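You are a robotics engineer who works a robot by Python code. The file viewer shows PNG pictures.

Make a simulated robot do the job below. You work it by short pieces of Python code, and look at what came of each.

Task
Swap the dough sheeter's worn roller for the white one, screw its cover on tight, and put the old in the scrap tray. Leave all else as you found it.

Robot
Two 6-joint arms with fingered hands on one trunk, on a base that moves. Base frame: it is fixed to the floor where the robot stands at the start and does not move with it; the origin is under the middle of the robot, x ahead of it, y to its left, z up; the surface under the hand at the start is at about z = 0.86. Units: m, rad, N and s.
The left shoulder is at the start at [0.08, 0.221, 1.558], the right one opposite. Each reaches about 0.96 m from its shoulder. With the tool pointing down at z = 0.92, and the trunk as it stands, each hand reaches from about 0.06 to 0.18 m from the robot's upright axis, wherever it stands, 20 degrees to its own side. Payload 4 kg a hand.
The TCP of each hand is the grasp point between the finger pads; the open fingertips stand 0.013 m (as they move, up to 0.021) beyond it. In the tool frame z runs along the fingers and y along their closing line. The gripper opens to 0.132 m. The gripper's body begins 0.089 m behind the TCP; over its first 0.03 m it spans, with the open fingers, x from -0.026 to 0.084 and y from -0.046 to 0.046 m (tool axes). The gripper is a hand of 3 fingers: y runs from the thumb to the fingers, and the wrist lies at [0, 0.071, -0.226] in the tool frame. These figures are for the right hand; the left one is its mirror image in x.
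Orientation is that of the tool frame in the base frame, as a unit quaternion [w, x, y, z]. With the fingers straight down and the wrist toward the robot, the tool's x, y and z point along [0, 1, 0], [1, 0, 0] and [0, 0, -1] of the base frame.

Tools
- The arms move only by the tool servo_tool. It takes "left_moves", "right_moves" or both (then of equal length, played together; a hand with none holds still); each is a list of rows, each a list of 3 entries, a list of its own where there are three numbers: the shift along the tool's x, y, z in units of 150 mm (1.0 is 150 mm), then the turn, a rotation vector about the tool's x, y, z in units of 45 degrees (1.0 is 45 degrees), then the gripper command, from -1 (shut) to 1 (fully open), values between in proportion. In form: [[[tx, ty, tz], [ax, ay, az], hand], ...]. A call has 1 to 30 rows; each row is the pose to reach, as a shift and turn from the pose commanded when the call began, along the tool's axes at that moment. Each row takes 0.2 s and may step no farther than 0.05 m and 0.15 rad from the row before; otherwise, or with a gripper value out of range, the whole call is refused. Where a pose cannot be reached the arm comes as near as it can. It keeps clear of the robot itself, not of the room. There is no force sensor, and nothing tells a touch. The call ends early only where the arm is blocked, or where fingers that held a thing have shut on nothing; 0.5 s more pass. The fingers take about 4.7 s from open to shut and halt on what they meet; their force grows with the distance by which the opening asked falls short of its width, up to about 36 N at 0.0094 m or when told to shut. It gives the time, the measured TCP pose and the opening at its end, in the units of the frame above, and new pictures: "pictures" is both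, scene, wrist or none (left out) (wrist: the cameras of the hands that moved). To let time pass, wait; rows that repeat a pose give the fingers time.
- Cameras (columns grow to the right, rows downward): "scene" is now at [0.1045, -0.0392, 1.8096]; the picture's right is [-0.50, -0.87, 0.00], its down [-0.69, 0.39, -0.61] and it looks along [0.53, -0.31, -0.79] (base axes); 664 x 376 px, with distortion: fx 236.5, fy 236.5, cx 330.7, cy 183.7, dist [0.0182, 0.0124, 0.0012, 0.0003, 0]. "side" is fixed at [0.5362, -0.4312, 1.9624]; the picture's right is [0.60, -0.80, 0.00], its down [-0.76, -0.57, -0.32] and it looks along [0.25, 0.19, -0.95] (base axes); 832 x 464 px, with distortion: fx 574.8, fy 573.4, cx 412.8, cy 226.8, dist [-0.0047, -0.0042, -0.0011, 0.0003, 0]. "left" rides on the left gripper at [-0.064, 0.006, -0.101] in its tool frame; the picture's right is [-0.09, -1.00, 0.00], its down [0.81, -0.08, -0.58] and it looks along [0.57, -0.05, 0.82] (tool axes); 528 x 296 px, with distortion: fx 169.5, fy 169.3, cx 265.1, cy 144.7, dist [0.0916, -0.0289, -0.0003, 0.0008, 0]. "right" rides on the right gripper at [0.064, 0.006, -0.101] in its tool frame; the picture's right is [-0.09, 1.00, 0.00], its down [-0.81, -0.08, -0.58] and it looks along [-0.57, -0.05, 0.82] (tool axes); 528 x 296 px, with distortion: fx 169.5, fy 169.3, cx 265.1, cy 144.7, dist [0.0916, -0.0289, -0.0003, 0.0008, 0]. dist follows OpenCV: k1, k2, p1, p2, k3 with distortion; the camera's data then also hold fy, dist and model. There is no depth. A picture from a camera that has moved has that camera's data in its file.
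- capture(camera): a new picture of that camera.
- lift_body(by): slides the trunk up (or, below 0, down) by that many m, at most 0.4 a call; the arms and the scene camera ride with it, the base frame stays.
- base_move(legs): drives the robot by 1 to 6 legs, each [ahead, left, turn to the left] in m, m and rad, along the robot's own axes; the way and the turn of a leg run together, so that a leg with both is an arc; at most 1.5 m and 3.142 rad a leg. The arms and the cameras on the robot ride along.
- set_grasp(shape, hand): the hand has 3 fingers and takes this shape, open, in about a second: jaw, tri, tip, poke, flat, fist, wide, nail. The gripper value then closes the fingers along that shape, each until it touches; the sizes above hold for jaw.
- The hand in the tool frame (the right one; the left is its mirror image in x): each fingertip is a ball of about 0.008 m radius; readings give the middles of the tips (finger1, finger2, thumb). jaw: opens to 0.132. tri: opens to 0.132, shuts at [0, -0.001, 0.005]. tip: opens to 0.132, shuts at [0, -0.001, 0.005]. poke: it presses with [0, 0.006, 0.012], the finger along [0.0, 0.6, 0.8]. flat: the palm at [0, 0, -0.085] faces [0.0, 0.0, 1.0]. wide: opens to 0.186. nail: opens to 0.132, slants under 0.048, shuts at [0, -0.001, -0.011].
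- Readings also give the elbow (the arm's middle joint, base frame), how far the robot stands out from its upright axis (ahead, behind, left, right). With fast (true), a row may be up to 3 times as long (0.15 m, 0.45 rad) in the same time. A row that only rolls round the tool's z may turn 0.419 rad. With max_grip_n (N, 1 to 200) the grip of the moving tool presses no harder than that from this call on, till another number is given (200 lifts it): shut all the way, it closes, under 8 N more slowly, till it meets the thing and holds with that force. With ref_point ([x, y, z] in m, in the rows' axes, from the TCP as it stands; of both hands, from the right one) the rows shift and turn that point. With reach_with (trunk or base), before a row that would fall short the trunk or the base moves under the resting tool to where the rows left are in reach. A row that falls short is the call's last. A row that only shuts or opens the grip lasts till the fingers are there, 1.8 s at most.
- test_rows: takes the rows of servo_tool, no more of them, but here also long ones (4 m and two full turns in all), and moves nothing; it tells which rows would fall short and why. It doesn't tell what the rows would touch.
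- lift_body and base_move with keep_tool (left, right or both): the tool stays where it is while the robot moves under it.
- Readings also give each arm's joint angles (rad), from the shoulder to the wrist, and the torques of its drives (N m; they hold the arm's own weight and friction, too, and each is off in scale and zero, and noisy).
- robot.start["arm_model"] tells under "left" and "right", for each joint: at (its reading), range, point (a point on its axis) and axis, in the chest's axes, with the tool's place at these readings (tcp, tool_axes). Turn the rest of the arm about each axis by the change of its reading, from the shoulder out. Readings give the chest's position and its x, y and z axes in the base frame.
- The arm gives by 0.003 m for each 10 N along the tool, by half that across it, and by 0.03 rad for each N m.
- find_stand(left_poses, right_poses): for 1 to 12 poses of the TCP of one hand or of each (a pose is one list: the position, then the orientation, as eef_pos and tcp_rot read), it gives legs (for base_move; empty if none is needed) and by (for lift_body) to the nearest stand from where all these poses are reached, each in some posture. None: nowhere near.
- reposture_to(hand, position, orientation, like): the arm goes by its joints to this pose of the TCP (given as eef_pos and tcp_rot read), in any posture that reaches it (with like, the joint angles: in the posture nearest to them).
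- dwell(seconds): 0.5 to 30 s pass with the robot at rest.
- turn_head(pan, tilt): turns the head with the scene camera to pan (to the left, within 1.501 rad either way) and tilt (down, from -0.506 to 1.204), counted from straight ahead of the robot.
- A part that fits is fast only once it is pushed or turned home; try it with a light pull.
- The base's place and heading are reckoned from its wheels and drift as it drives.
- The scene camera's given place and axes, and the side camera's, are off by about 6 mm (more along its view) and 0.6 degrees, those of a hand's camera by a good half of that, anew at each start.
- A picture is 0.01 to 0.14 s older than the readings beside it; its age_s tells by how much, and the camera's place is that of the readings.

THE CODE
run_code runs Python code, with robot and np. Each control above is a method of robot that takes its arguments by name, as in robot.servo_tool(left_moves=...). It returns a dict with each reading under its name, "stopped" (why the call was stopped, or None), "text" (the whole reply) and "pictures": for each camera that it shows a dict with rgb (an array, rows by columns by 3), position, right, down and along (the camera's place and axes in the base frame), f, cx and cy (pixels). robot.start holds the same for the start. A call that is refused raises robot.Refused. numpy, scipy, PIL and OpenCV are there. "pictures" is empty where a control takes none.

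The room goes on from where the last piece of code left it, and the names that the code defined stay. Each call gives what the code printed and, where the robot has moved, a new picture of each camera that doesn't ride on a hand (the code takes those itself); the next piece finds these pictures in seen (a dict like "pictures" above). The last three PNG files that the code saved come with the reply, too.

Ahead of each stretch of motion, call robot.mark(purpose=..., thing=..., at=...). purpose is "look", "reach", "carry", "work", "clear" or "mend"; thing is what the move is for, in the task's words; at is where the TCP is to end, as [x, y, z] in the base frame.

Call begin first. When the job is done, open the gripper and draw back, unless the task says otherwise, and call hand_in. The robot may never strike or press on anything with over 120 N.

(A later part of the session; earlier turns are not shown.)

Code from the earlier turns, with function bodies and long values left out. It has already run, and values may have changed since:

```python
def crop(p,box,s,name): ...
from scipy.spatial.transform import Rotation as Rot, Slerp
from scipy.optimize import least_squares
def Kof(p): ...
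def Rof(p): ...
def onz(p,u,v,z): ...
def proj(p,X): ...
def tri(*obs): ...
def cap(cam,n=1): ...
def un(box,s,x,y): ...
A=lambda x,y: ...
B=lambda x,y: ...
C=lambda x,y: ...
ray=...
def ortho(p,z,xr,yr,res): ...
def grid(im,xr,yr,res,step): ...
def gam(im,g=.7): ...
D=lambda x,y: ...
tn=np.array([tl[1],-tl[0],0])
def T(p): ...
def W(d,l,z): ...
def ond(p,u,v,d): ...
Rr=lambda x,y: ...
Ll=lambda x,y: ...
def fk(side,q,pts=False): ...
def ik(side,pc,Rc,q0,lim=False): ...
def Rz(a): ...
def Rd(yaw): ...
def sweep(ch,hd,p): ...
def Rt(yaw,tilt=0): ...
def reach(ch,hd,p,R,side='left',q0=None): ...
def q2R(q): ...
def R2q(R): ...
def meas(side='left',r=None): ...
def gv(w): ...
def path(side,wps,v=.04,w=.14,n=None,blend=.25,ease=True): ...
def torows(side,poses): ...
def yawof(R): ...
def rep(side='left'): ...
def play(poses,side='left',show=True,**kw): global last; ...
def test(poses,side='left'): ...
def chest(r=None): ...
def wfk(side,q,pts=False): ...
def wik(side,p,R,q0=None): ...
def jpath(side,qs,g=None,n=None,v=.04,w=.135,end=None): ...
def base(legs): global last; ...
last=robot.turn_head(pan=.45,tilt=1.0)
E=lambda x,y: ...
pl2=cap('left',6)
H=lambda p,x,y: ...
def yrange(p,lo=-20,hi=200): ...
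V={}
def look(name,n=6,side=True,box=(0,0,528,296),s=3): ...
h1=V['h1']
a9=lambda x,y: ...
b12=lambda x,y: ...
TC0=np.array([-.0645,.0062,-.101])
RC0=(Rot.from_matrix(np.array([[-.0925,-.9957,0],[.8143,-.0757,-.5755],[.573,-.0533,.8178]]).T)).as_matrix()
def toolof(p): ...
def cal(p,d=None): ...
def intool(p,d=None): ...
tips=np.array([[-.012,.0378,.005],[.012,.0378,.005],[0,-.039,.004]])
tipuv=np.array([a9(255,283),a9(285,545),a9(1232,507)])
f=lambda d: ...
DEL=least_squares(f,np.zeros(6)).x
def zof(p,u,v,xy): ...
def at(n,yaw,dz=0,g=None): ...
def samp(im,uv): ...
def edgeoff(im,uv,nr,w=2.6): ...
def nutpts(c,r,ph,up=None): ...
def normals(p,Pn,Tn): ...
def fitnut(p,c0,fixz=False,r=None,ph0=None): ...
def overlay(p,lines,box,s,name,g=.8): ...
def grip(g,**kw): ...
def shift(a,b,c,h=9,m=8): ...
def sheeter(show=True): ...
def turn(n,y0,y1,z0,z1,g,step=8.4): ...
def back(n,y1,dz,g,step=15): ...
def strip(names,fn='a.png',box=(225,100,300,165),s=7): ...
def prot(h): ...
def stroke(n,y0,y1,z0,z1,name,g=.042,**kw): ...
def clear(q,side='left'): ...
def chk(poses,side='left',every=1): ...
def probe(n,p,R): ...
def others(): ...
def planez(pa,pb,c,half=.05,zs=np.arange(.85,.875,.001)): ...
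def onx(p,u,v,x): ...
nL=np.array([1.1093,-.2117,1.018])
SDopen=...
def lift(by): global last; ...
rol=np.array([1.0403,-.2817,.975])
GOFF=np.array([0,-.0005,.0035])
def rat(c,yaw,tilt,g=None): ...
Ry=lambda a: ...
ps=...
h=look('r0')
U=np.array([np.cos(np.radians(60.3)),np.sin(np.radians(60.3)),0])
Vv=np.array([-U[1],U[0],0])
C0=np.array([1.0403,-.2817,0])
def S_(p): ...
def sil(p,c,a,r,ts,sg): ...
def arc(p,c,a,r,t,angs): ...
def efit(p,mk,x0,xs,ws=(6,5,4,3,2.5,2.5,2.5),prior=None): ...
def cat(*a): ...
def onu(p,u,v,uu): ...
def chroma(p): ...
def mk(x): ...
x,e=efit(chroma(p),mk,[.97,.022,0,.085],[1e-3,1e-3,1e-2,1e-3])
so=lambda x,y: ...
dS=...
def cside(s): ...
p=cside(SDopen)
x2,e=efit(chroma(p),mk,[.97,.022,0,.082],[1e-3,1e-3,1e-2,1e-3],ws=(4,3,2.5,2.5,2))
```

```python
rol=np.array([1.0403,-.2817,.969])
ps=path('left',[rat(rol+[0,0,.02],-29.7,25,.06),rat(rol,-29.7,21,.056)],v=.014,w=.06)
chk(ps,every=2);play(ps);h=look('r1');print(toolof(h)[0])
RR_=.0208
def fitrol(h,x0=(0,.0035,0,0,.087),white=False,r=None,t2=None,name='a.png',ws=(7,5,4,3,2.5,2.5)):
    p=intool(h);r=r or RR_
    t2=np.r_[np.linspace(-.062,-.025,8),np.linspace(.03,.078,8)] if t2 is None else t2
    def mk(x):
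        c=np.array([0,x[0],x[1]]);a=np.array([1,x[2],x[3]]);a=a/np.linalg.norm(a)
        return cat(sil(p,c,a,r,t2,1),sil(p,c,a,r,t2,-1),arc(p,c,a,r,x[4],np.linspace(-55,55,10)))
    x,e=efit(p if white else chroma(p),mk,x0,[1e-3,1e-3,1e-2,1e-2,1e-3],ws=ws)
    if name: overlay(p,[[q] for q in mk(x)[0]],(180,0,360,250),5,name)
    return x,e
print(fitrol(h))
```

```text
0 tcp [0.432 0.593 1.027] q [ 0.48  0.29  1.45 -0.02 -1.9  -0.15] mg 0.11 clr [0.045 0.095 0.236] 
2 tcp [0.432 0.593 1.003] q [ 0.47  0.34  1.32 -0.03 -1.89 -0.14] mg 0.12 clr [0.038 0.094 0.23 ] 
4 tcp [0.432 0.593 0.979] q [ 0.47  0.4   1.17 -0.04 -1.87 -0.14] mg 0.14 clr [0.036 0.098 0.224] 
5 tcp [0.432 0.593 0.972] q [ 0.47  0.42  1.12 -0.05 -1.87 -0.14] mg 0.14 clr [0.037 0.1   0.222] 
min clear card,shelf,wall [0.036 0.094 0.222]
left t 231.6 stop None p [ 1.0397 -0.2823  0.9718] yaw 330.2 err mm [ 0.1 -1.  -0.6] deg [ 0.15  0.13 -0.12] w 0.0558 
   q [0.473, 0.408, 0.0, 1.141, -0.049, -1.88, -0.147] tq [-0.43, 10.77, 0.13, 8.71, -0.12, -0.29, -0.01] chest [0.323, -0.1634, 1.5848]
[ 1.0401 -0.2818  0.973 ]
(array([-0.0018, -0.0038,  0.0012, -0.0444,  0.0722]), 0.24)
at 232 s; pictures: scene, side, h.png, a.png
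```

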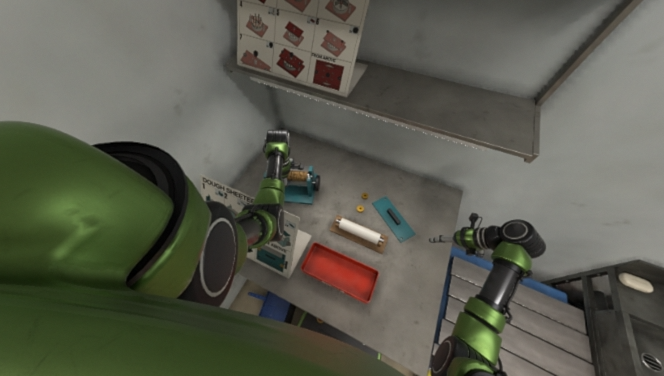

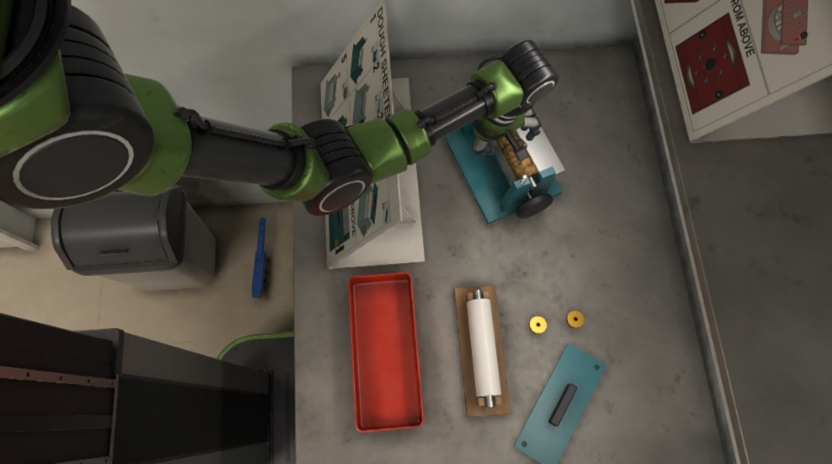

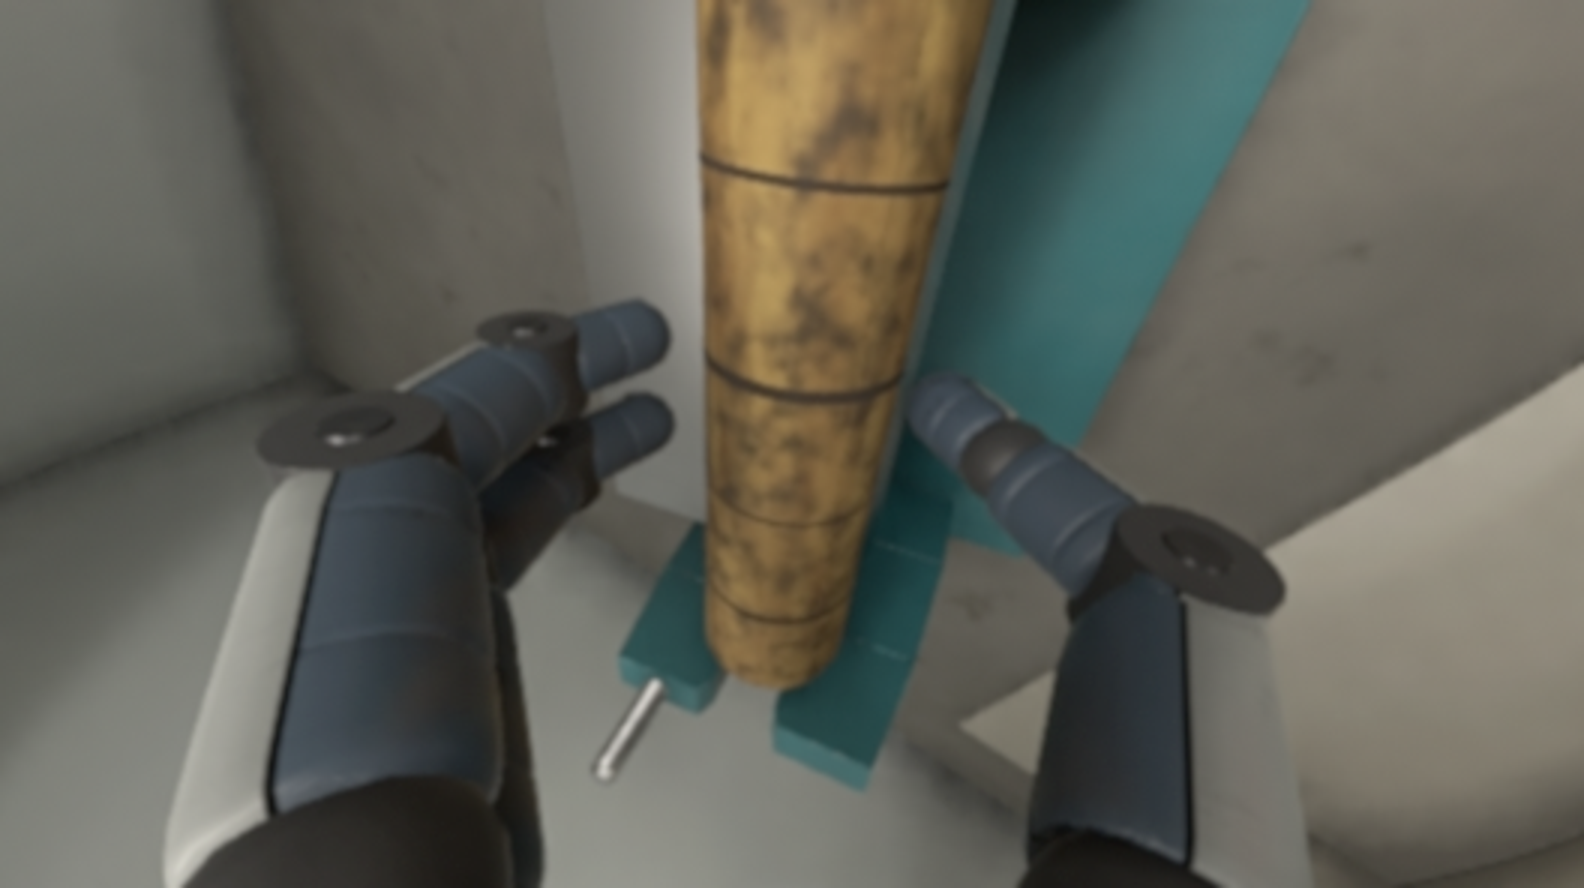

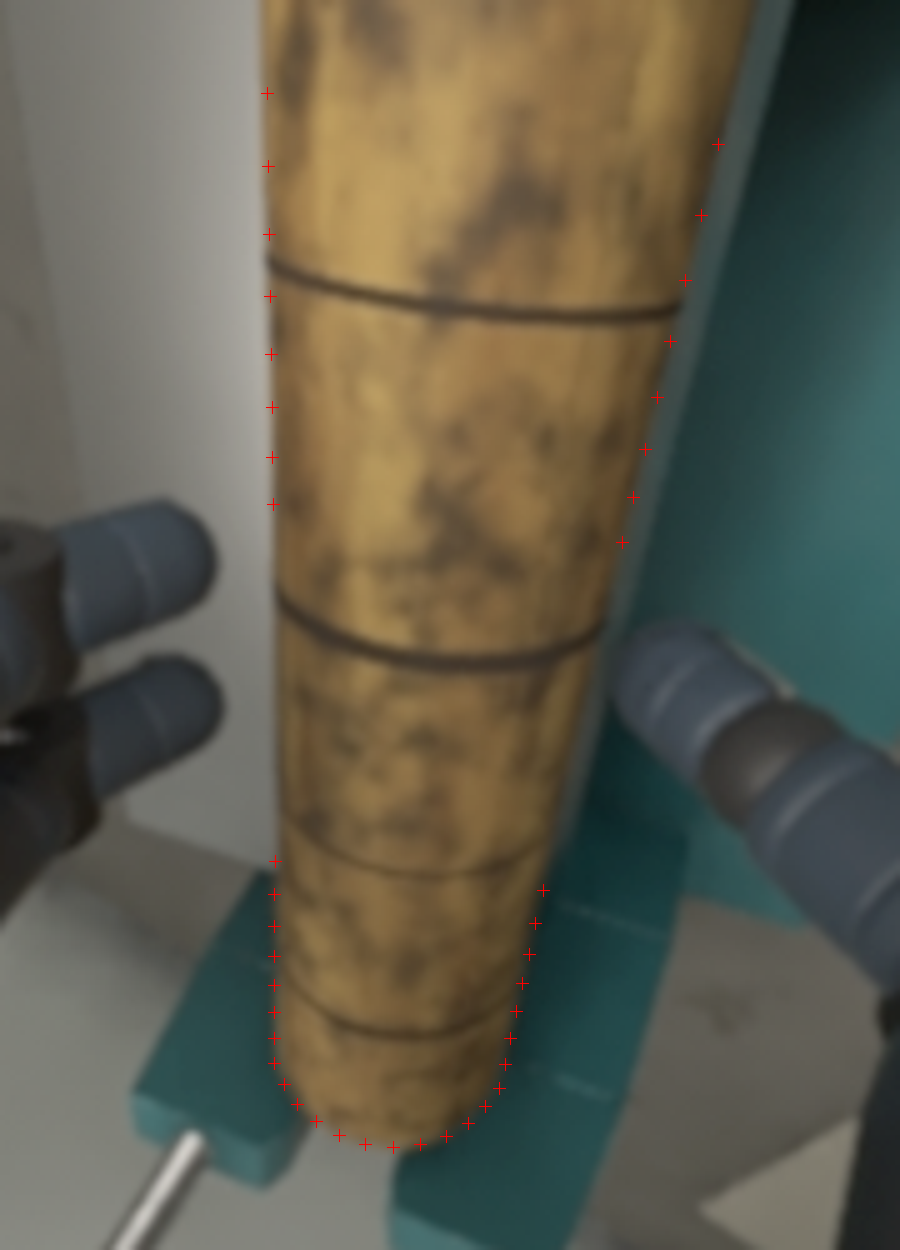

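```python
def chroma(p):
    im=p['rgb'].astype(float);q=dict(p);k=(im[...,0]-im[...,2])/(im[...,0]+im[...,2]+80)*300;q['rgb']=np.dstack([k]*3);return q
def mfit(items,x0,xs,ws=(6,5,4,3,2.5,2.5,2.5),prior=None):
    x=np.array(x0,float)
    for w in ws:
        D_=[]
        for p,mk in items:
            pp=p(x) if callable(p) else p
            Pn,Tn=mk(x);uv,nr=normals(pp,Pn,Tn);o,c=edgeoff(pp['rgb'],uv,nr,w)
            D_.append((uv+o[:,None]*nr,nr,np.clip(c/30,0,1)*((uv[:,1]>2)&(uv[:,1]<pp['rgb'].shape[0]-3)&(uv[:,0]>2)&(uv[:,0]<pp['rgb'].shape[1]-3))))
        f=lambda x:np.concatenate([((proj(p(x) if callable(p) else p,mk(x)[0])-tg)*nr).sum(1)*wt for (p,mk),(tg,nr,wt) in zip(items,D_)]+([prior(x)] if prior else []))
        s=least_squares(f,x,x_scale=xs,loss='soft_l1',f_scale=.25);x=s.x
    return x,round(float(np.sqrt(np.mean(s.fun**2))),2)
def mkr(p):
    def mk(x):
        c=C0+[0,0,x[0]]+Vv*x[1];t2=np.linspace(-.06,.005,14)
        return cat(sil(p,c,U,x[2],t2,1),sil(p,c,U,x[2],t2,-1),arc(p,c,U,x[2],x[3],np.linspace(-25,25,9)))
    return mk
its=[(chroma(cal(V[k])),mkr(cal(V[k]))) for k in ('r0','r1')]
print(mfit(its,[.969,.001,.021,.086],[1e-3]*4))
print('stud top',S_(tri(H(cal(V['r0']),726,584),H(cal(V['r1']),603,775))[0]))
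for a,b in [((850,570),(775,727)),((925,610),(870,767)),((915,638),(863,790)),((738,516),(621,655))]:
    X,e=tri(H(cal(V['r0']),*a),H(cal(V['r1']),*b));print(S_(X),e)
```

```text
(array([0.9704, 0.0018, 0.0217, 0.0857]), 0.55)
stud top [ 0.0885 -0.0214  1.0258]
[0.0752 0.0159 1.005 ] [0.0006, 0.0006]
[0.0792 0.0417 1.0018] [0.0014, 0.0014]
[0.0973 0.0419 0.9996] [0.0011, 0.0011]
[ 0.0833 -0.0351  1.0004] [0.0004, 0.0004]
at 232 s; pictures: none, as the robot has not moved
```

```python
tray=W(.17,.22,.89)
robot.mark(purpose='carry',thing='worn roller',at=list(map(float,tray)))
rol1=rol+Vv*.001
play([rat(rol1,-29.7,21,.052),rat(rol1,-29.7,21,0.)],max_grip_n=200);h=look('r2');print(last['left_fingertips'],toolof(h)[0],fitrol(h));SDr2=cap('side',6)
ps=[rat(rol1+[0,0,z],-29.7,t,0.) for z,t in [(.003,21),(.008,21.5),(.014,22),(.021,23),(.029,24.5),(.038,26.5),(.047,28.5),(.053,30)]]
if last['left_grip_width']>.03:
    chk(ps,every=10);play(ps);h=look('r3');print(last['left_fingertips'],toolof(h)[0],fitrol(h));sheeter();SDr3=cap('side',6)
```

```text
left t 233.1 stop None p [ 1.0386 -0.2807  0.9709] yaw 330.1 err mm [-0.1  0.1 -1.5] deg [ 0.21  0.3  -0.18] w 0.0386 
   q [0.473, 0.405, 0.0, 1.145, -0.049, -1.88, -0.147] tq [-0.47, 12.74, -0.01, 9.72, -0.09, 0.12, 0.08] chest [0.3231, -0.1632, 1.5848]
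[[-0.0114, 0.027, 0.0049], [0.0126, 0.0266, 0.0046], [0.0001, -0.0262, 0.0039]] [ 1.0384 -0.2817  0.9709] (array([ 0.0003, -0.0036,  0.0006, -0.0326,  0.0744]), 0.2)
0 tcp [0.432 0.593 0.975] q [ 0.47  0.41  1.14 -0.05 -1.88 -0.14] mg 0.13 clr [0.037 0.098 0.223] 
7 tcp [0.431 0.593 1.025] q [ 0.48  0.3   1.44 -0.03 -1.91 -0.15] mg 0.10 clr [0.044 0.093 0.235] 
min clear card,shelf,wall [0.037 0.088 0.223]
left t 235.2 stop None p [ 1.0387 -0.2808  1.0262] yaw 330.1 err mm [ 0.4 -0.2  0.9] deg [-0.09  0.16 -0.21] w 0.0386 
   q [0.487, 0.288, 0.0, 1.459, -0.024, -1.92, -0.161] tq [-0.15, 10.82, 0.13, 10.31, 0.11, -0.01, 0.03] chest [0.3233, -0.1633, 1.5848]
[[-0.0114, 0.027, 0.0049], [0.0126, 0.0266, 0.0046], [0.0001, -0.0262, 0.0039]] [ 1.0389 -0.281   1.0239] (array([ 0.0004, -0.0026, -0.0057, -0.0046,  0.0781]), 0.22)
sheeter shift mm {'FR': (array([0., 0.]), 0.99), 'BR': (array([0., 0.]), 1.0), 'FL': (array([-2.7, -4.3]), 0.88)}
at 235 s; pictures: scene, side, h.png, a.png
```

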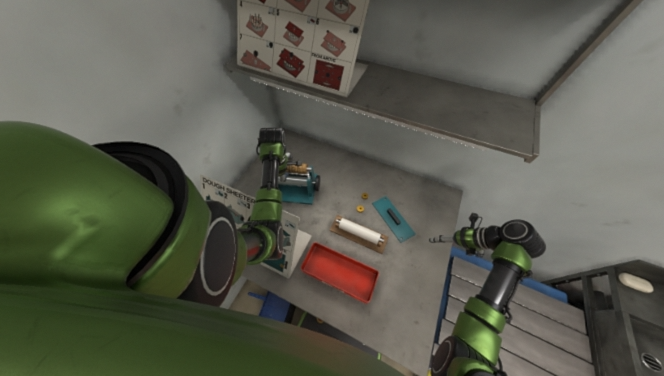

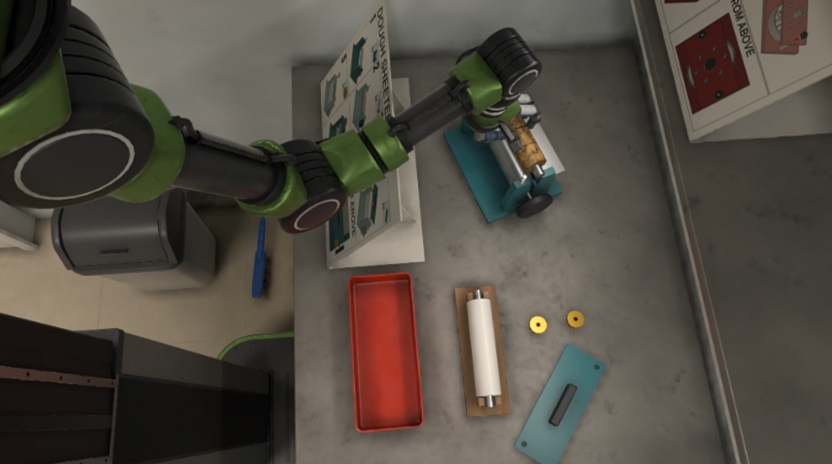

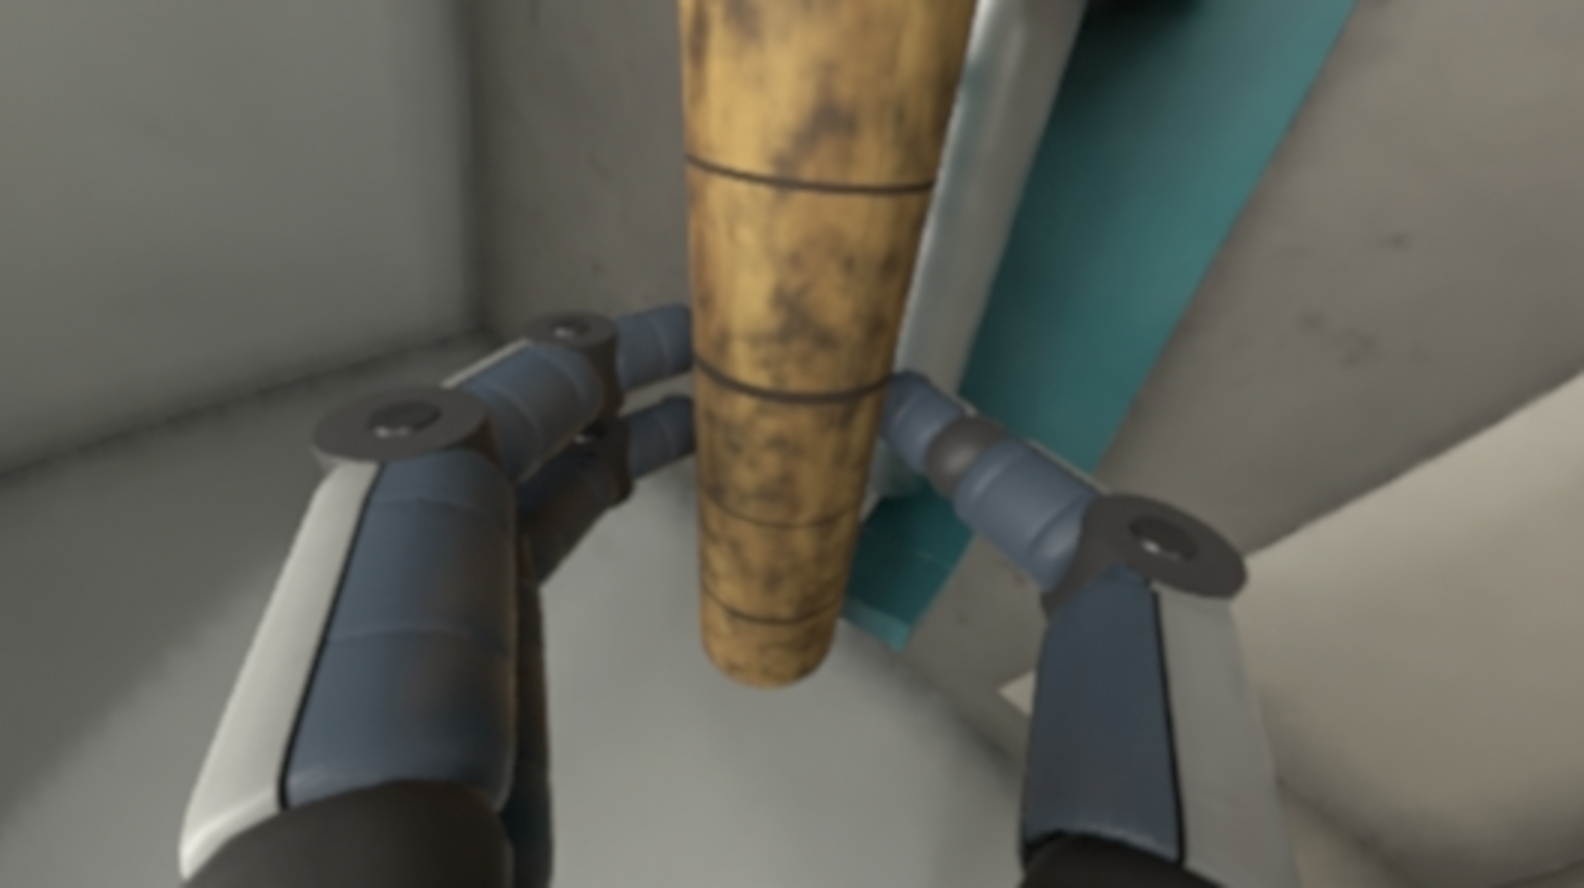

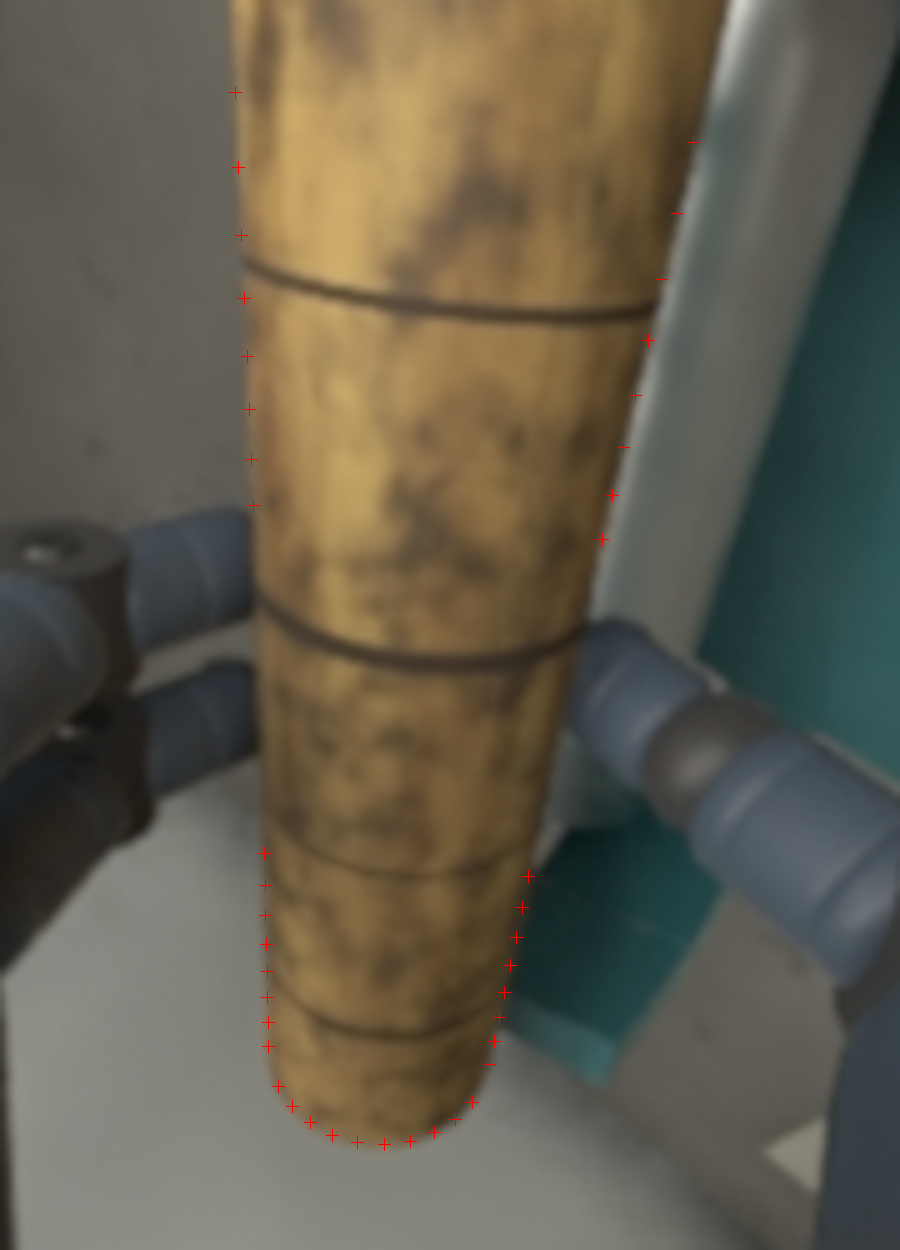

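```python
RR_=.022;print(fitrol(V['r3'],name=None))
a=tri(H(cal(pl2),735,577),H(cal(V['h5']),50,415),H(cal(V['cv4']),50,397),H(cal(h1),809,661));print('FL',T(a[0]),a[1])
b=tri(H(cal(pl2),1000,638),H(cal(V['cv4']),160,672),H(cal(V['cv7']),42,865));print('FR',T(b[0]),b[1])
s=cap('side',6);s_=cside(s)
zr=.908
print([T(onz(s_,*uv,zr)) for uv in [(348.5,276),(410.5,272.5),(424,426.5),(356,432.5)]])
print('nuts via side',onz(s_,538.3,324.6,.876),onz(s_,575.4,319,.876))
q=dict(s);q['rgb']=gam(q['rgb']);crop(q,(335,260,525,445),6,'a.png')
it=intool(V['r3'])
for xy,x in [((570,330),-.0205),((400,425),-.0225),((522,333),-.0205),((313,438),-.0225)]: print(onx(*H(it,*xy),x))
for xy,x in [((1165,545),-.0105),((1247,577),-.0105)]: print(onx(*H(it,*xy),x))
```

```text
(array([ 0.0002,  0.0028, -0.0067, -0.0091,  0.0851]), 0.23)
FL [0.1091 0.3613 0.9081] [0.0015, 0.0026, 0.0024, 0.0012]
FR [0.1125 0.0897 0.9118] [0.0008, 0.0017, 0.0009]
[array([0.1096, 0.3654, 0.908 ]), array([0.2263, 0.3633, 0.908 ]), array([0.2289, 0.0871, 0.908 ]), array([0.1109, 0.0863, 0.908 ])]
nuts via side [ 0.8018 -0.5275  0.876 ] [ 0.8529 -0.5777  0.876 ]
[-0.0205  0.0416 -0.0137]
[-0.0225  0.0487 -0.0484]
[-0.0205  0.0485 -0.0168]
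[-0.0225  0.0555 -0.052 ]
[-0.0105 -0.0543 -0.0478]
[-0.0105 -0.0624 -0.0527]
at 235 s; pictures: a.png
```

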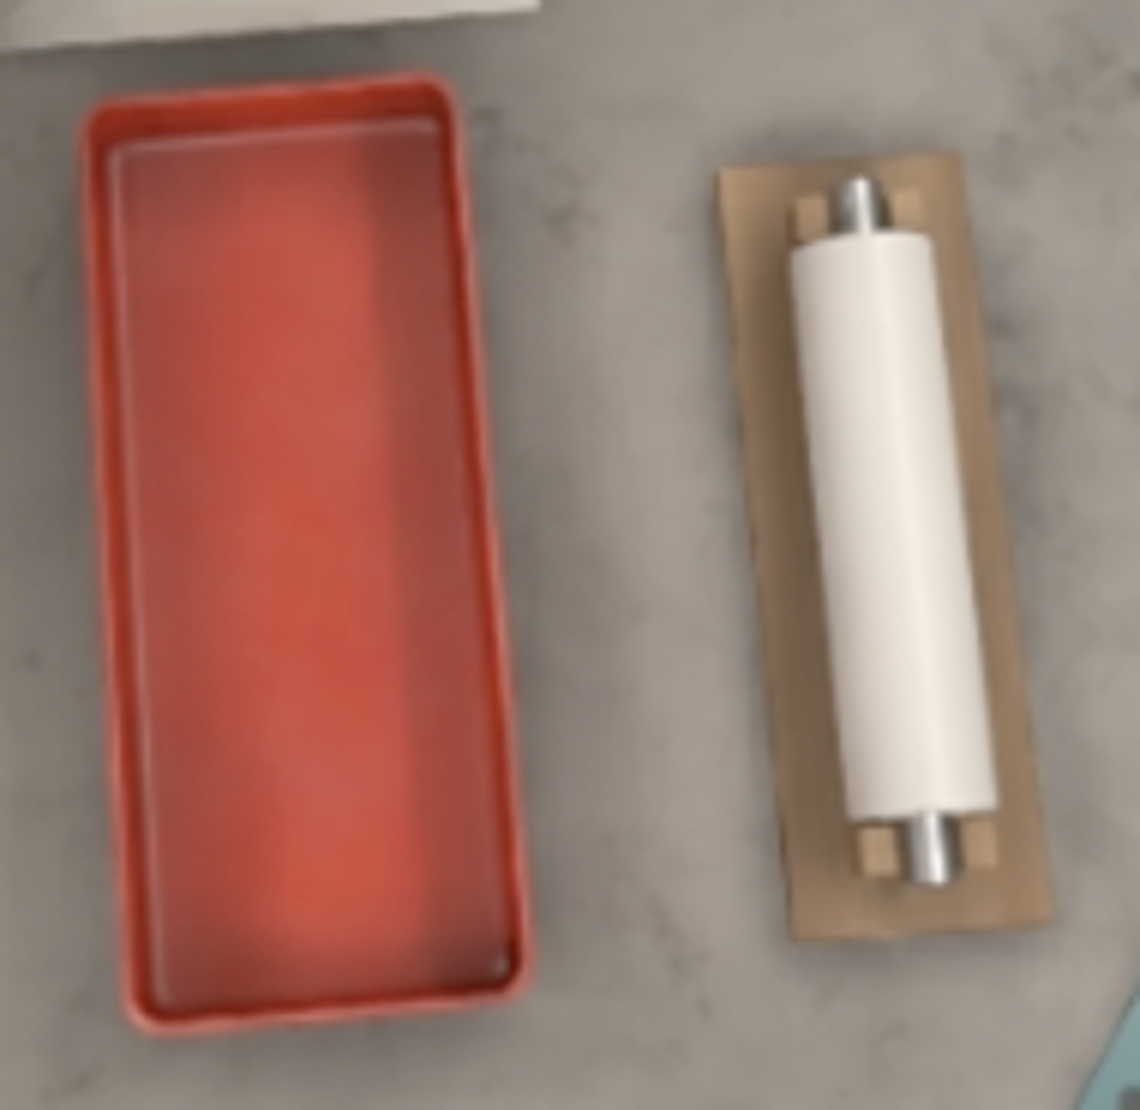

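```python
tray=W(.172,.225,.887);YT=-48.1
ps=path('left',[rat(rol1+[0,0,.1]-U*.005,-29.7,39),rat(W(.41,.37,1.068),-40,40),rat(W(.27,.24,.99),-47,26),rat(tray+[0,0,.06],YT,15)],v=.03,w=.1,blend=.5)
chk(ps,every=2);r=test(ps)
if 'every row' in r['text']:
    robot.mark(purpose='carry',thing='worn roller',at=list(map(float,tray)))
    play(ps);h=look('t0');print(fitrol(h,name=None));pr5=cap('right',4);crop(pr5,(0,100,260,296),5,'a.png')
```

```text
0 tcp [0.431 0.59  1.039] q [ 0.48  0.27  1.51 -0.02 -1.91 -0.15] mg 0.10 clr [0.048 0.097 0.24 ] 
2 tcp [0.429 0.561 1.07 ] q [ 0.43  0.17  1.71 -0.   -1.9  -0.12] mg 0.11 clr [0.059 0.115 0.275] 
4 tcp [0.423 0.505 1.072] q [ 0.32  0.1   1.8  -0.   -1.91 -0.06] mg 0.09 clr [0.062 0.126 0.327] 
6 tcp [0.417 0.447 1.071] q [ 0.2   0.05  1.86 -0.   -1.92  0.02] mg 0.09 clr [0.067 0.137 0.38 ] 
8 tcp [0.409 0.391 1.07 ] q [ 0.06  0.    1.91 -0.   -1.92  0.11] mg 0.09 clr [0.077 0.15  0.432] 
10 tcp [0.382 0.346 1.057] q [-0.05 -0.05  1.93  0.01 -1.93  0.18] mg 0.08 clr [0.073 0.169 0.442] 
12 tcp [0.343 0.309 1.035] q [-0.15 -0.11  1.95  0.03 -1.95  0.26] mg 0.06 clr [0.072 0.194 0.44 ] 
14 tcp [0.304 0.273 1.013] q [-0.26 -0.16  1.94  0.06 -1.96  0.34] mg 0.05 clr [0.091 0.22  0.436] 
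16 tcp [0.262 0.242 0.991] q [-0.37 -0.2   1.93  0.11 -1.96  0.44] mg 0.04 clr [0.116 0.247 0.428] 
18 tcp [0.211 0.231 0.968] q [-0.44 -0.26  1.91  0.17 -1.97  0.51] mg 0.03 clr [0.116 0.279 0.417] 
20 tcp [0.172 0.225 0.951] q [-0.49 -0.3   1.9   0.23 -1.98  0.56] mg 0.03 clr [0.117 0.305 0.408] 
min clear card,shelf,wall [0.048 0.097 0.24 ]
every row is in reach
left fingertips at the last pose, as now bent (base frame): [[0.6, -0.357, 0.953], [0.618, -0.341, 0.953], [0.574, -0.31, 0.941]]
left t 239.8 stop None p [ 0.5912 -0.3298  0.9527] yaw 311.7 err mm [ 0.1 -0.4  2.2] deg [ 0.01 -0.06 -0.16] w 0.0387 
   q [-0.494, -0.311, 0.0, 1.915, 0.223, -1.983, 0.557] tq [-0.49, 1.6, 0.14, 9.85, 0.21, -0.34, 0.04] chest [0.3209, -0.1647, 1.5842]
(array([ 0.0003,  0.0014, -0.0012, -0.0007,  0.0836]), 0.23)
at 240 s; pictures: scene, side, h.png, a.png
```

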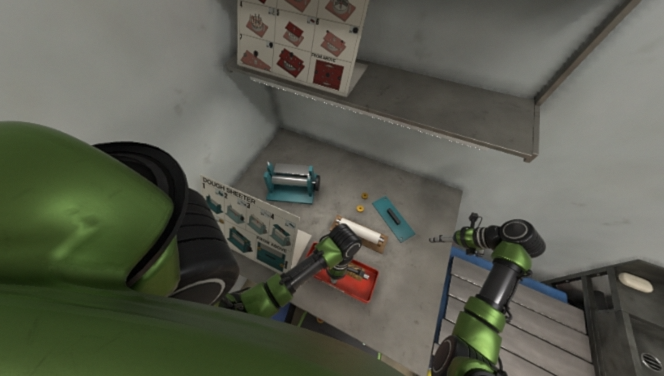

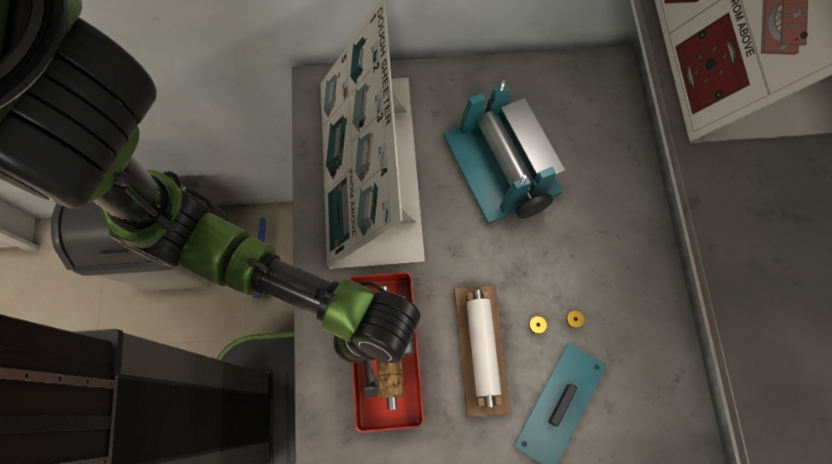

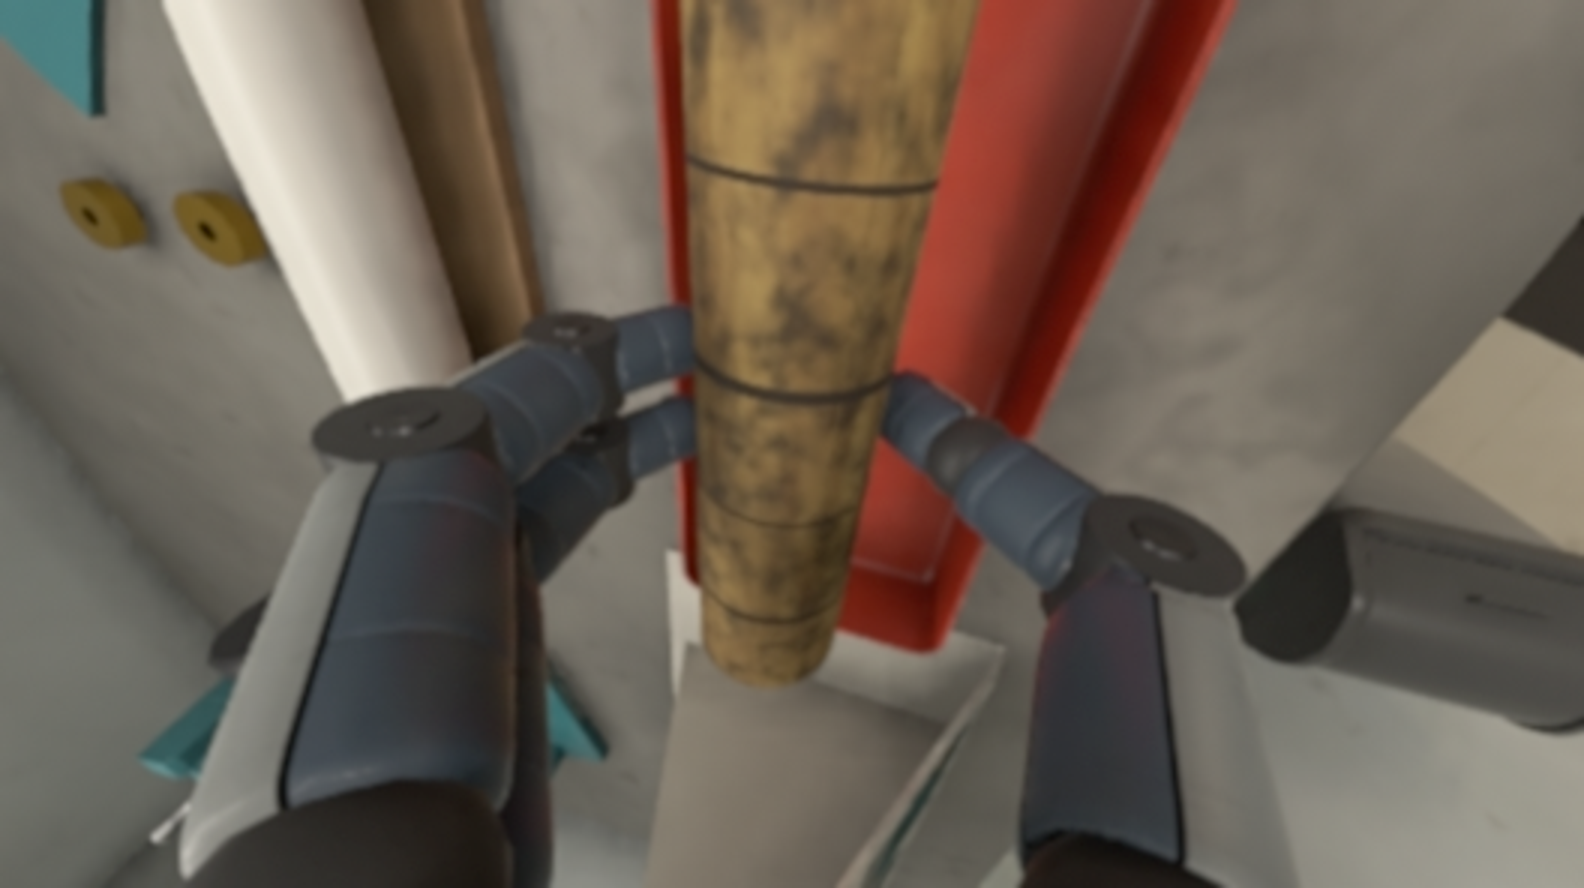

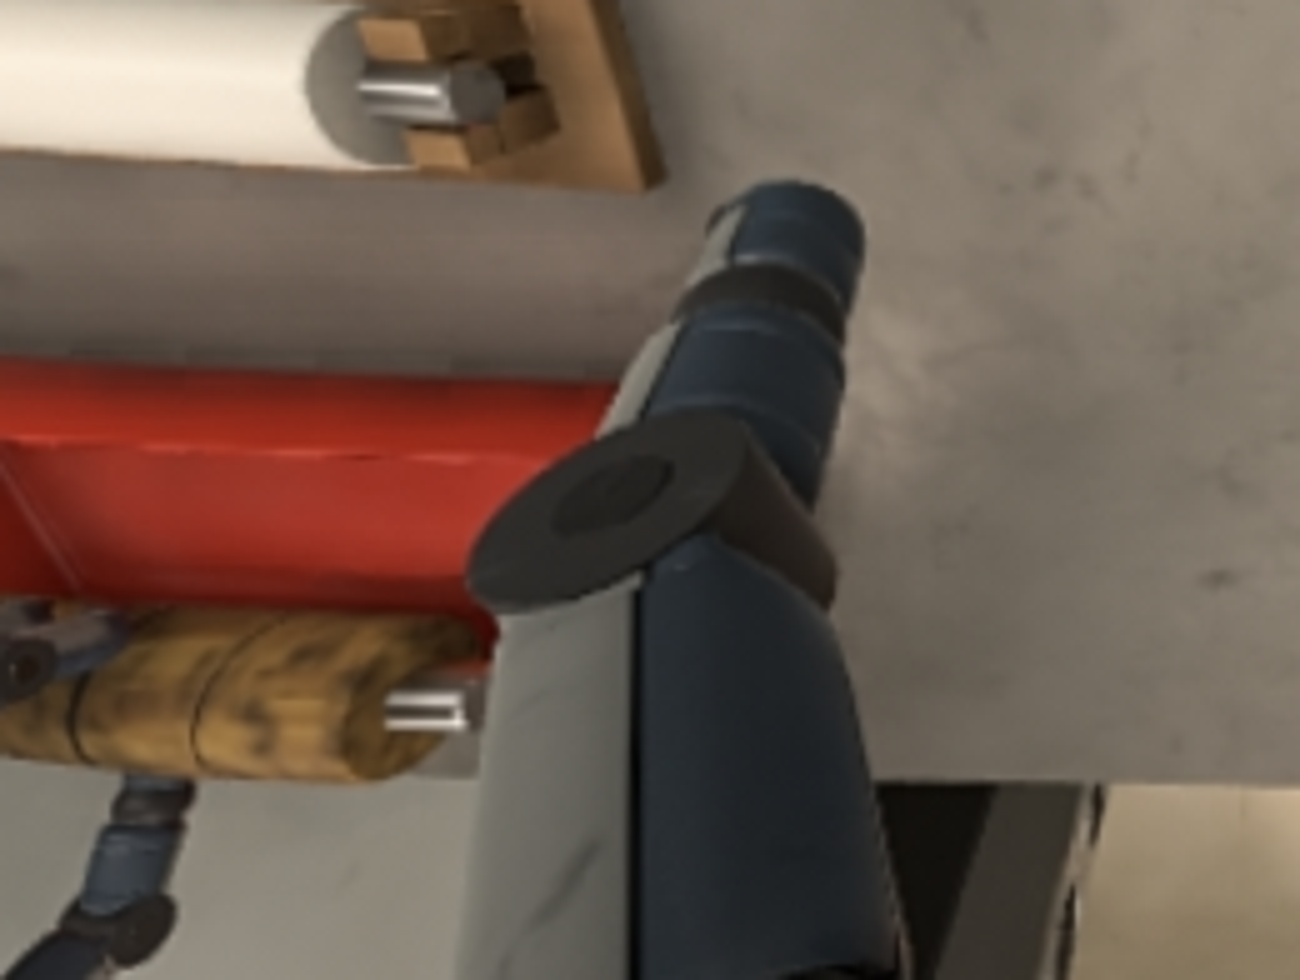

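```python
p=cal(h);rim=[T(onz(*H(p,*xy),.909)) for xy in [(650,0),(686,570),(1240,0),(945,640)]];print(rim)
dc=np.mean([r_[0] for r_ in rim]);print(dc)
tray=W((dc+.169)/2+.003,.225,.887)
ps=[rat(tray+[0,0,z],YT,t,0.) for z,t in [(.052,14),(.04,12.5),(.028,10.5),(.017,8.5),(.009,7),(.003,6),(-.0005,5.5)]]
chk(ps,every=3);r=test(ps)
if 'every row' in r['text'] and abs(dc-.169)<.005:
    play(ps);h=look('t1');print(toolof(h)[0],fitrol(h,name=None));pr5=cap('right',4);crop(pr5,(0,100,260,296),5,'a.png');others()
```

```text
[array([0.222 , 0.1549, 0.909 ]), array([0.2199, 0.351 , 0.909 ]), array([0.1054, 0.1472, 0.909 ]), array([0.1047, 0.3471, 0.909 ])]
0.16300862863184956
0 tcp [0.169 0.225 0.943] q [-0.48 -0.3   1.87  0.23 -1.97  0.55] mg 0.04 clr [0.114 0.308 0.411] 
3 tcp [0.169 0.225 0.908] q [-0.45 -0.23  1.71  0.26 -1.97  0.5 ] mg 0.04 clr [0.107 0.308 0.425] 
6 tcp [0.169 0.225 0.89 ] q [-0.43 -0.19  1.61  0.27 -1.97  0.48] mg 0.04 clr [0.108 0.31  0.432] 
min clear card,shelf,wall [0.107 0.308 0.411]
every row is in reach
left fingertips at the last pose, as now bent (base frame): [[0.598, -0.356, 0.888], [0.616, -0.34, 0.888], [0.571, -0.307, 0.885]]
at 240 s; pictures: scene, side
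```

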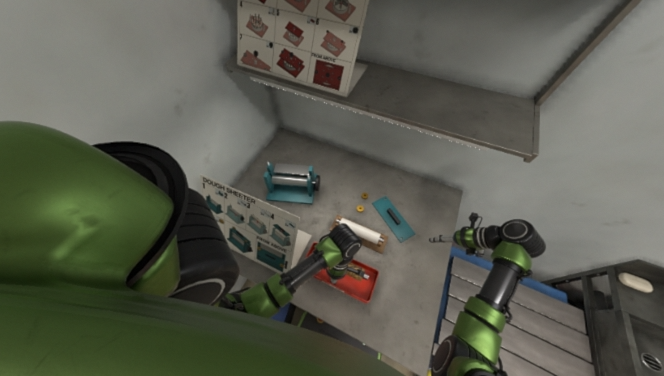

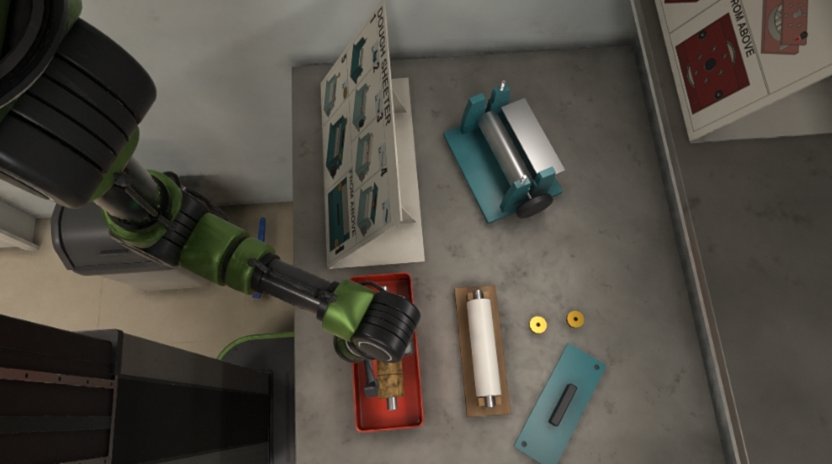

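```python
s=cap('side',6);s_=cside(s);print('roller by side',T(onz(s_,392.7,409,.949)),T(onz(s_,384.3,288,.949)), T(meas()[0]+meas()[1]@GOFF))
OBS={'cardbase':[(pl2,747,407),(h1,833,503),(V['h5'],416,360),(V['c12'],414,347),(V['Lc2'],303,491),(V['Lc9'],314,486),(V['cv3'],388,414),(V['cv4'],408,396),(V['r0'],1011,690),(V['r1'],960,724),(V['r3'],998,690),(V['t0'],667,549)],
'nutRp':[(V['pR3'],787.5,413.5),(V['cv0'],666,614),(V['cv1'],653,653),(V['cv3'],656,639),(V['t0'],207,231)],
'nutLp':[(V['pL3'],788,399),(V['cv0'],746,631),(V['cv1'],740,670),(V['cv3'],741,655),(V['t0'],90,216)],
'studR':[(V['L0'],1524,402),(V['cv0'],706,567),(V['cv1'],688,658),(V['cv3'],693,624),(V['h5'],780.5,419),(V['h2'],788.5,419),(h1,798.5,349),(V['o1e'],778.5,404.5)],
'studL':[(V['L0'],790,362),(V['L1'],787.5,413),(V['Lc2'],784,413),(V['r0'],726,584),(V['r1'],603,775),(V['t0'],154,837)],
'covBR':[(h1,858,72),(V['h5'],1050,383),(V['c12'],1035,384),(V['Lc2'],719,756),(V['Lc9'],725,741),(V['cv0'],866,558),(V['cv1'],877,637)],
'covFL':[(pl2,146,85),(h1,162,346),(V['L0'],793,497),(V['Lc2'],503,258),(V['Lc9'],517,249)]}
keys=list(OBS);X0=np.array([tri(*[H(cal(p),x,y) for p,x,y in OBS[k]])[0] for k in keys])
views=[];
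for k in keys:
    for p,x,y in OBS[k]:
        if not any(p is v for v in views): views.append(p)
def vi(p): return [i for i,v in enumerate(views) if v is p][0]
def tool2(p):
    t,R=toolof(p)
    if 'rd' in p:
        t2,R2=meas('left',p['rd']);return (t+t2)/2,Rot.from_matrix([R,R2]).mean().as_matrix()
    return t,R
def camat(p,t,R,d):
    q=dict(p);Rc=R@Rot.from_rotvec(d[3:]).as_matrix()@RC0;q['position']=t+R@(TC0+d[:3]);q['right'],q['down'],q['along']=Rc.T;return q
TV=[tool2(v) for v in views]
def res(x):
    d=x[:6];X=x[6:6+3*len(keys)].reshape(-1,3);E_=x[6+3*len(keys):].reshape(-1,6)
    cams=[camat(v,t+e[:3],Rot.from_rotvec(e[3:]).as_matrix()@R,d) for v,(t,R),e in zip(views,TV,E_)]
    r=[(proj(cams[vi(p)],X[i])[0]-un((0,0),3,x_,y_))/.4 for i,k in enumerate(keys) for p,x_,y_ in OBS[k]]
    return np.r_[np.ravel(r),((proj(intool(h1,d),tips)-tipuv)/.6).ravel(),d[:3]/.003,d[3:]/.006,(E_[:,:3]/.0007).ravel(),(E_[:,3:]/.0015).ravel()]
sol=least_squares(res,np.r_[DEL,X0.ravel(),np.zeros(6*len(views))],x_scale=1e-3,loss='soft_l1',max_nfev=8)
print(DEL,sol.x[:6],np.sqrt(np.mean(sol.fun**2)))
for k,X in zip(keys,sol.x[6:6+3*len(keys)].reshape(-1,3)): print(k,X,S_(X))
E_=sol.x[6+3*len(keys):].reshape(-1,6)
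for k in ('t0','r0','r1','r3','cv0','cv1','cv3','cv4','h2','L1','Lc2','pR3','pL3'): i=vi(V[k]);print(k,np.round(E_[i]*1e3,1),'true-cmd',np.round((TV[i][0]+E_[i,:3]-V[k]['cmd'][0])*1e3,1))
```

```text
roller by side [0.178  0.1197 0.949 ] [0.1767 0.3282 0.949 ] [0.1724 0.2248 0.9492]
[ 0.0018 -0.0019 -0.0004  0.0002  0.001  -0.0007] [ 0.0022 -0.0015  0.0006 -0.      0.0009 -0.0008] 73.81124157145118
cardbase [ 0.9115 -0.267   0.9978] [-0.0511  0.1191  0.9978]
nutRp [ 0.7997 -0.5257  0.8779] [-0.3312  0.0881  0.8779]
nutLp [ 0.8516 -0.5771  0.878 ] [-0.3501  0.0176  0.878 ]
studR [ 0.9706 -0.3512  1.023 ] [-0.0949  0.0261  1.023 ]
studL [ 1.1038 -0.2409  1.0258] [ 0.0669 -0.035   1.0258]
covBR [ 1.0217 -0.3946  1.0049] [-0.1073 -0.0398  1.0049]
covFL [ 1.0596 -0.168   1.0031] [0.1084 0.0396 1.0031]
t0 [-0.  -0.2  0.3 -0.  -0.1 -0. ] true-cmd [-0.3 -0.1  1.8]
r0 [-0.2 -0.3  0.  -0.   0.   0. ] true-cmd [ 0.2  0.3 -0.5]
r1 [ 1.8  0.1 -1.4 -0.  -0.1 -0.1] true-cmd [ 2.1 -0.6 -1.5]
r3 [-0.3 -0.2  0.  -0.   0.   0. ] true-cmd [ 0.3 -0.6 -0.2]
cv0 [ 0.2  0.  -0.2  0.  -0.   0. ] true-cmd [-0.1  0.2  1.9]
cv1 [ 0.2 -0.1 -0.   0.  -0.   0. ] true-cmd [-0.3  1.2  0.9]
cv3 [-0.  -0.1  0.  -0.   0.   0. ] true-cmd [ 1.1  0.7 -0.3]
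cv4 [ 0.  -0.1 -0.  -0.  -0.   0. ] true-cmd [0.3 0.1 0.9]
h2 [-0.   0.2  0.1 -0.  -0.   0. ] true-cmd [-0.  -0.1 -0.4]
L1 [-0.  -0.2 -0.   0.  -0.   0. ] true-cmd [ 0.1 -1.3  0.2]
Lc2 [ 0.3 -0.4  0.   0.  -0.   0. ] true-cmd [ 0.9 -0.5 -0.6]
pR3 [-0.1  0.1  0.1 -0.   0.  -0. ] true-cmd [-0.7 -0.3  1.4]
pL3 [-0.1  0.1  0.1 -0.  -0.   0. ] true-cmd [ 0.5 -0.4  0.5]
at 240 s; pictures: none, as the robot has not moved
```

```python
OBS['cardbase']=[o for o in OBS['cardbase'] if not any(o[0] is V[k] for k in ('r0','r1','r3'))]
OBS['cardbaseL']=[(pl2,134,216),(V['r0'],1011,690),(V['r1'],960,724),(V['r3'],998,690),(V['L1'],629,516)]
OBS['studL']=OBS['studL'][:-1]
keys=list(OBS);X0=np.array([tri(*[H(cal(p),x,y) for p,x,y in OBS[k]])[0] for k in keys])
sol=least_squares(res,np.r_[DEL,X0.ravel(),np.zeros(6*len(views))],x_scale=1e-3,loss='soft_l1',max_nfev=10)
print(DEL,sol.x[:6],np.sqrt(np.mean(sol.fun**2)))
for k,X in zip(keys,sol.x[6:6+3*len(keys)].reshape(-1,3)): print(k,X,S_(X))
tray=W(.1665,.225,.887)
ps=[rat(tray+[0,0,z]+tn*a,YT,t,0.) for z,t,a in [(.052,14,.003),(.04,12.5,.001),(.028,10.5,0),(.017,8.5,0),(.009,7,0),(.003,6,0),(-.001,5.5,0)]]
r=test(ps)
if 'every row' in r['text']:
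    play(ps);h=look('t1');print(toolof(h)[0],fitrol(h,name=None));pr5=cap('right',4);crop(pr5,(0,100,260,296),5,'a.png');others()
```

```text
[ 0.0018 -0.0019 -0.0004  0.0002  0.001  -0.0007] [ 0.003  -0.0012  0.0003  0.0009 -0.002  -0.0018] 0.5042144225155798
cardbase [ 0.7738 -0.2783  0.8653] [-0.1291  0.2332  0.8653]
nutRp [ 0.8005 -0.5255  0.8773] [-0.3305  0.0875  0.8773]
nutLp [ 0.8525 -0.5768  0.8772] [-0.3494  0.0169  0.8772]
studR [ 0.9705 -0.351   1.0233] [-0.0948  0.0263  1.0233]
studL [ 1.1094 -0.2116  1.0222] [ 0.0952 -0.0253  1.0222]
covBR [ 1.0213 -0.3945  1.0044] [-0.1074 -0.0394  1.0044]
covFL [ 1.0592 -0.1683  1.0032] [0.1079 0.0398 1.0032]
cardbaseL [1.0891 0.0014 0.8636] [0.2701 0.0978 0.8636]
every row is in reach
left fingertips at the last pose, as now bent (base frame): [[0.597, -0.354, 0.888], [0.615, -0.338, 0.888], [0.57, -0.306, 0.885]]
left t 241.5 stop None p [ 0.5881 -0.3255  0.8904] yaw 311.6 err mm [0.3 0.2 0.9] deg [-0.02 -0.   -0.28] w 0.0387 
   q [-0.44, -0.204, 0.0, 1.628, 0.271, -1.963, 0.489] tq [-0.36, 3.29, 0.09, 8.97, 0.35, -0.56, 0.07] chest [0.321, -0.1649, 1.5842]
[ 0.586  -0.3265  0.8899] (array([ 0.0001,  0.0004, -0.0003, -0.0086,  0.0823]), 0.16)
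{'cardBR': (array([0., 0.]), 1.0), 'cardFR': (array([0.375, 0.   ]), 0.92), 'tray': (array([0.   , 0.125]), 1.0), 'board': (array([-0.375,  0.125]), 0.99), 'white': (array([0., 0.]), 1.0)}
at 242 s; pictures: scene, side, h.png, a.png
```

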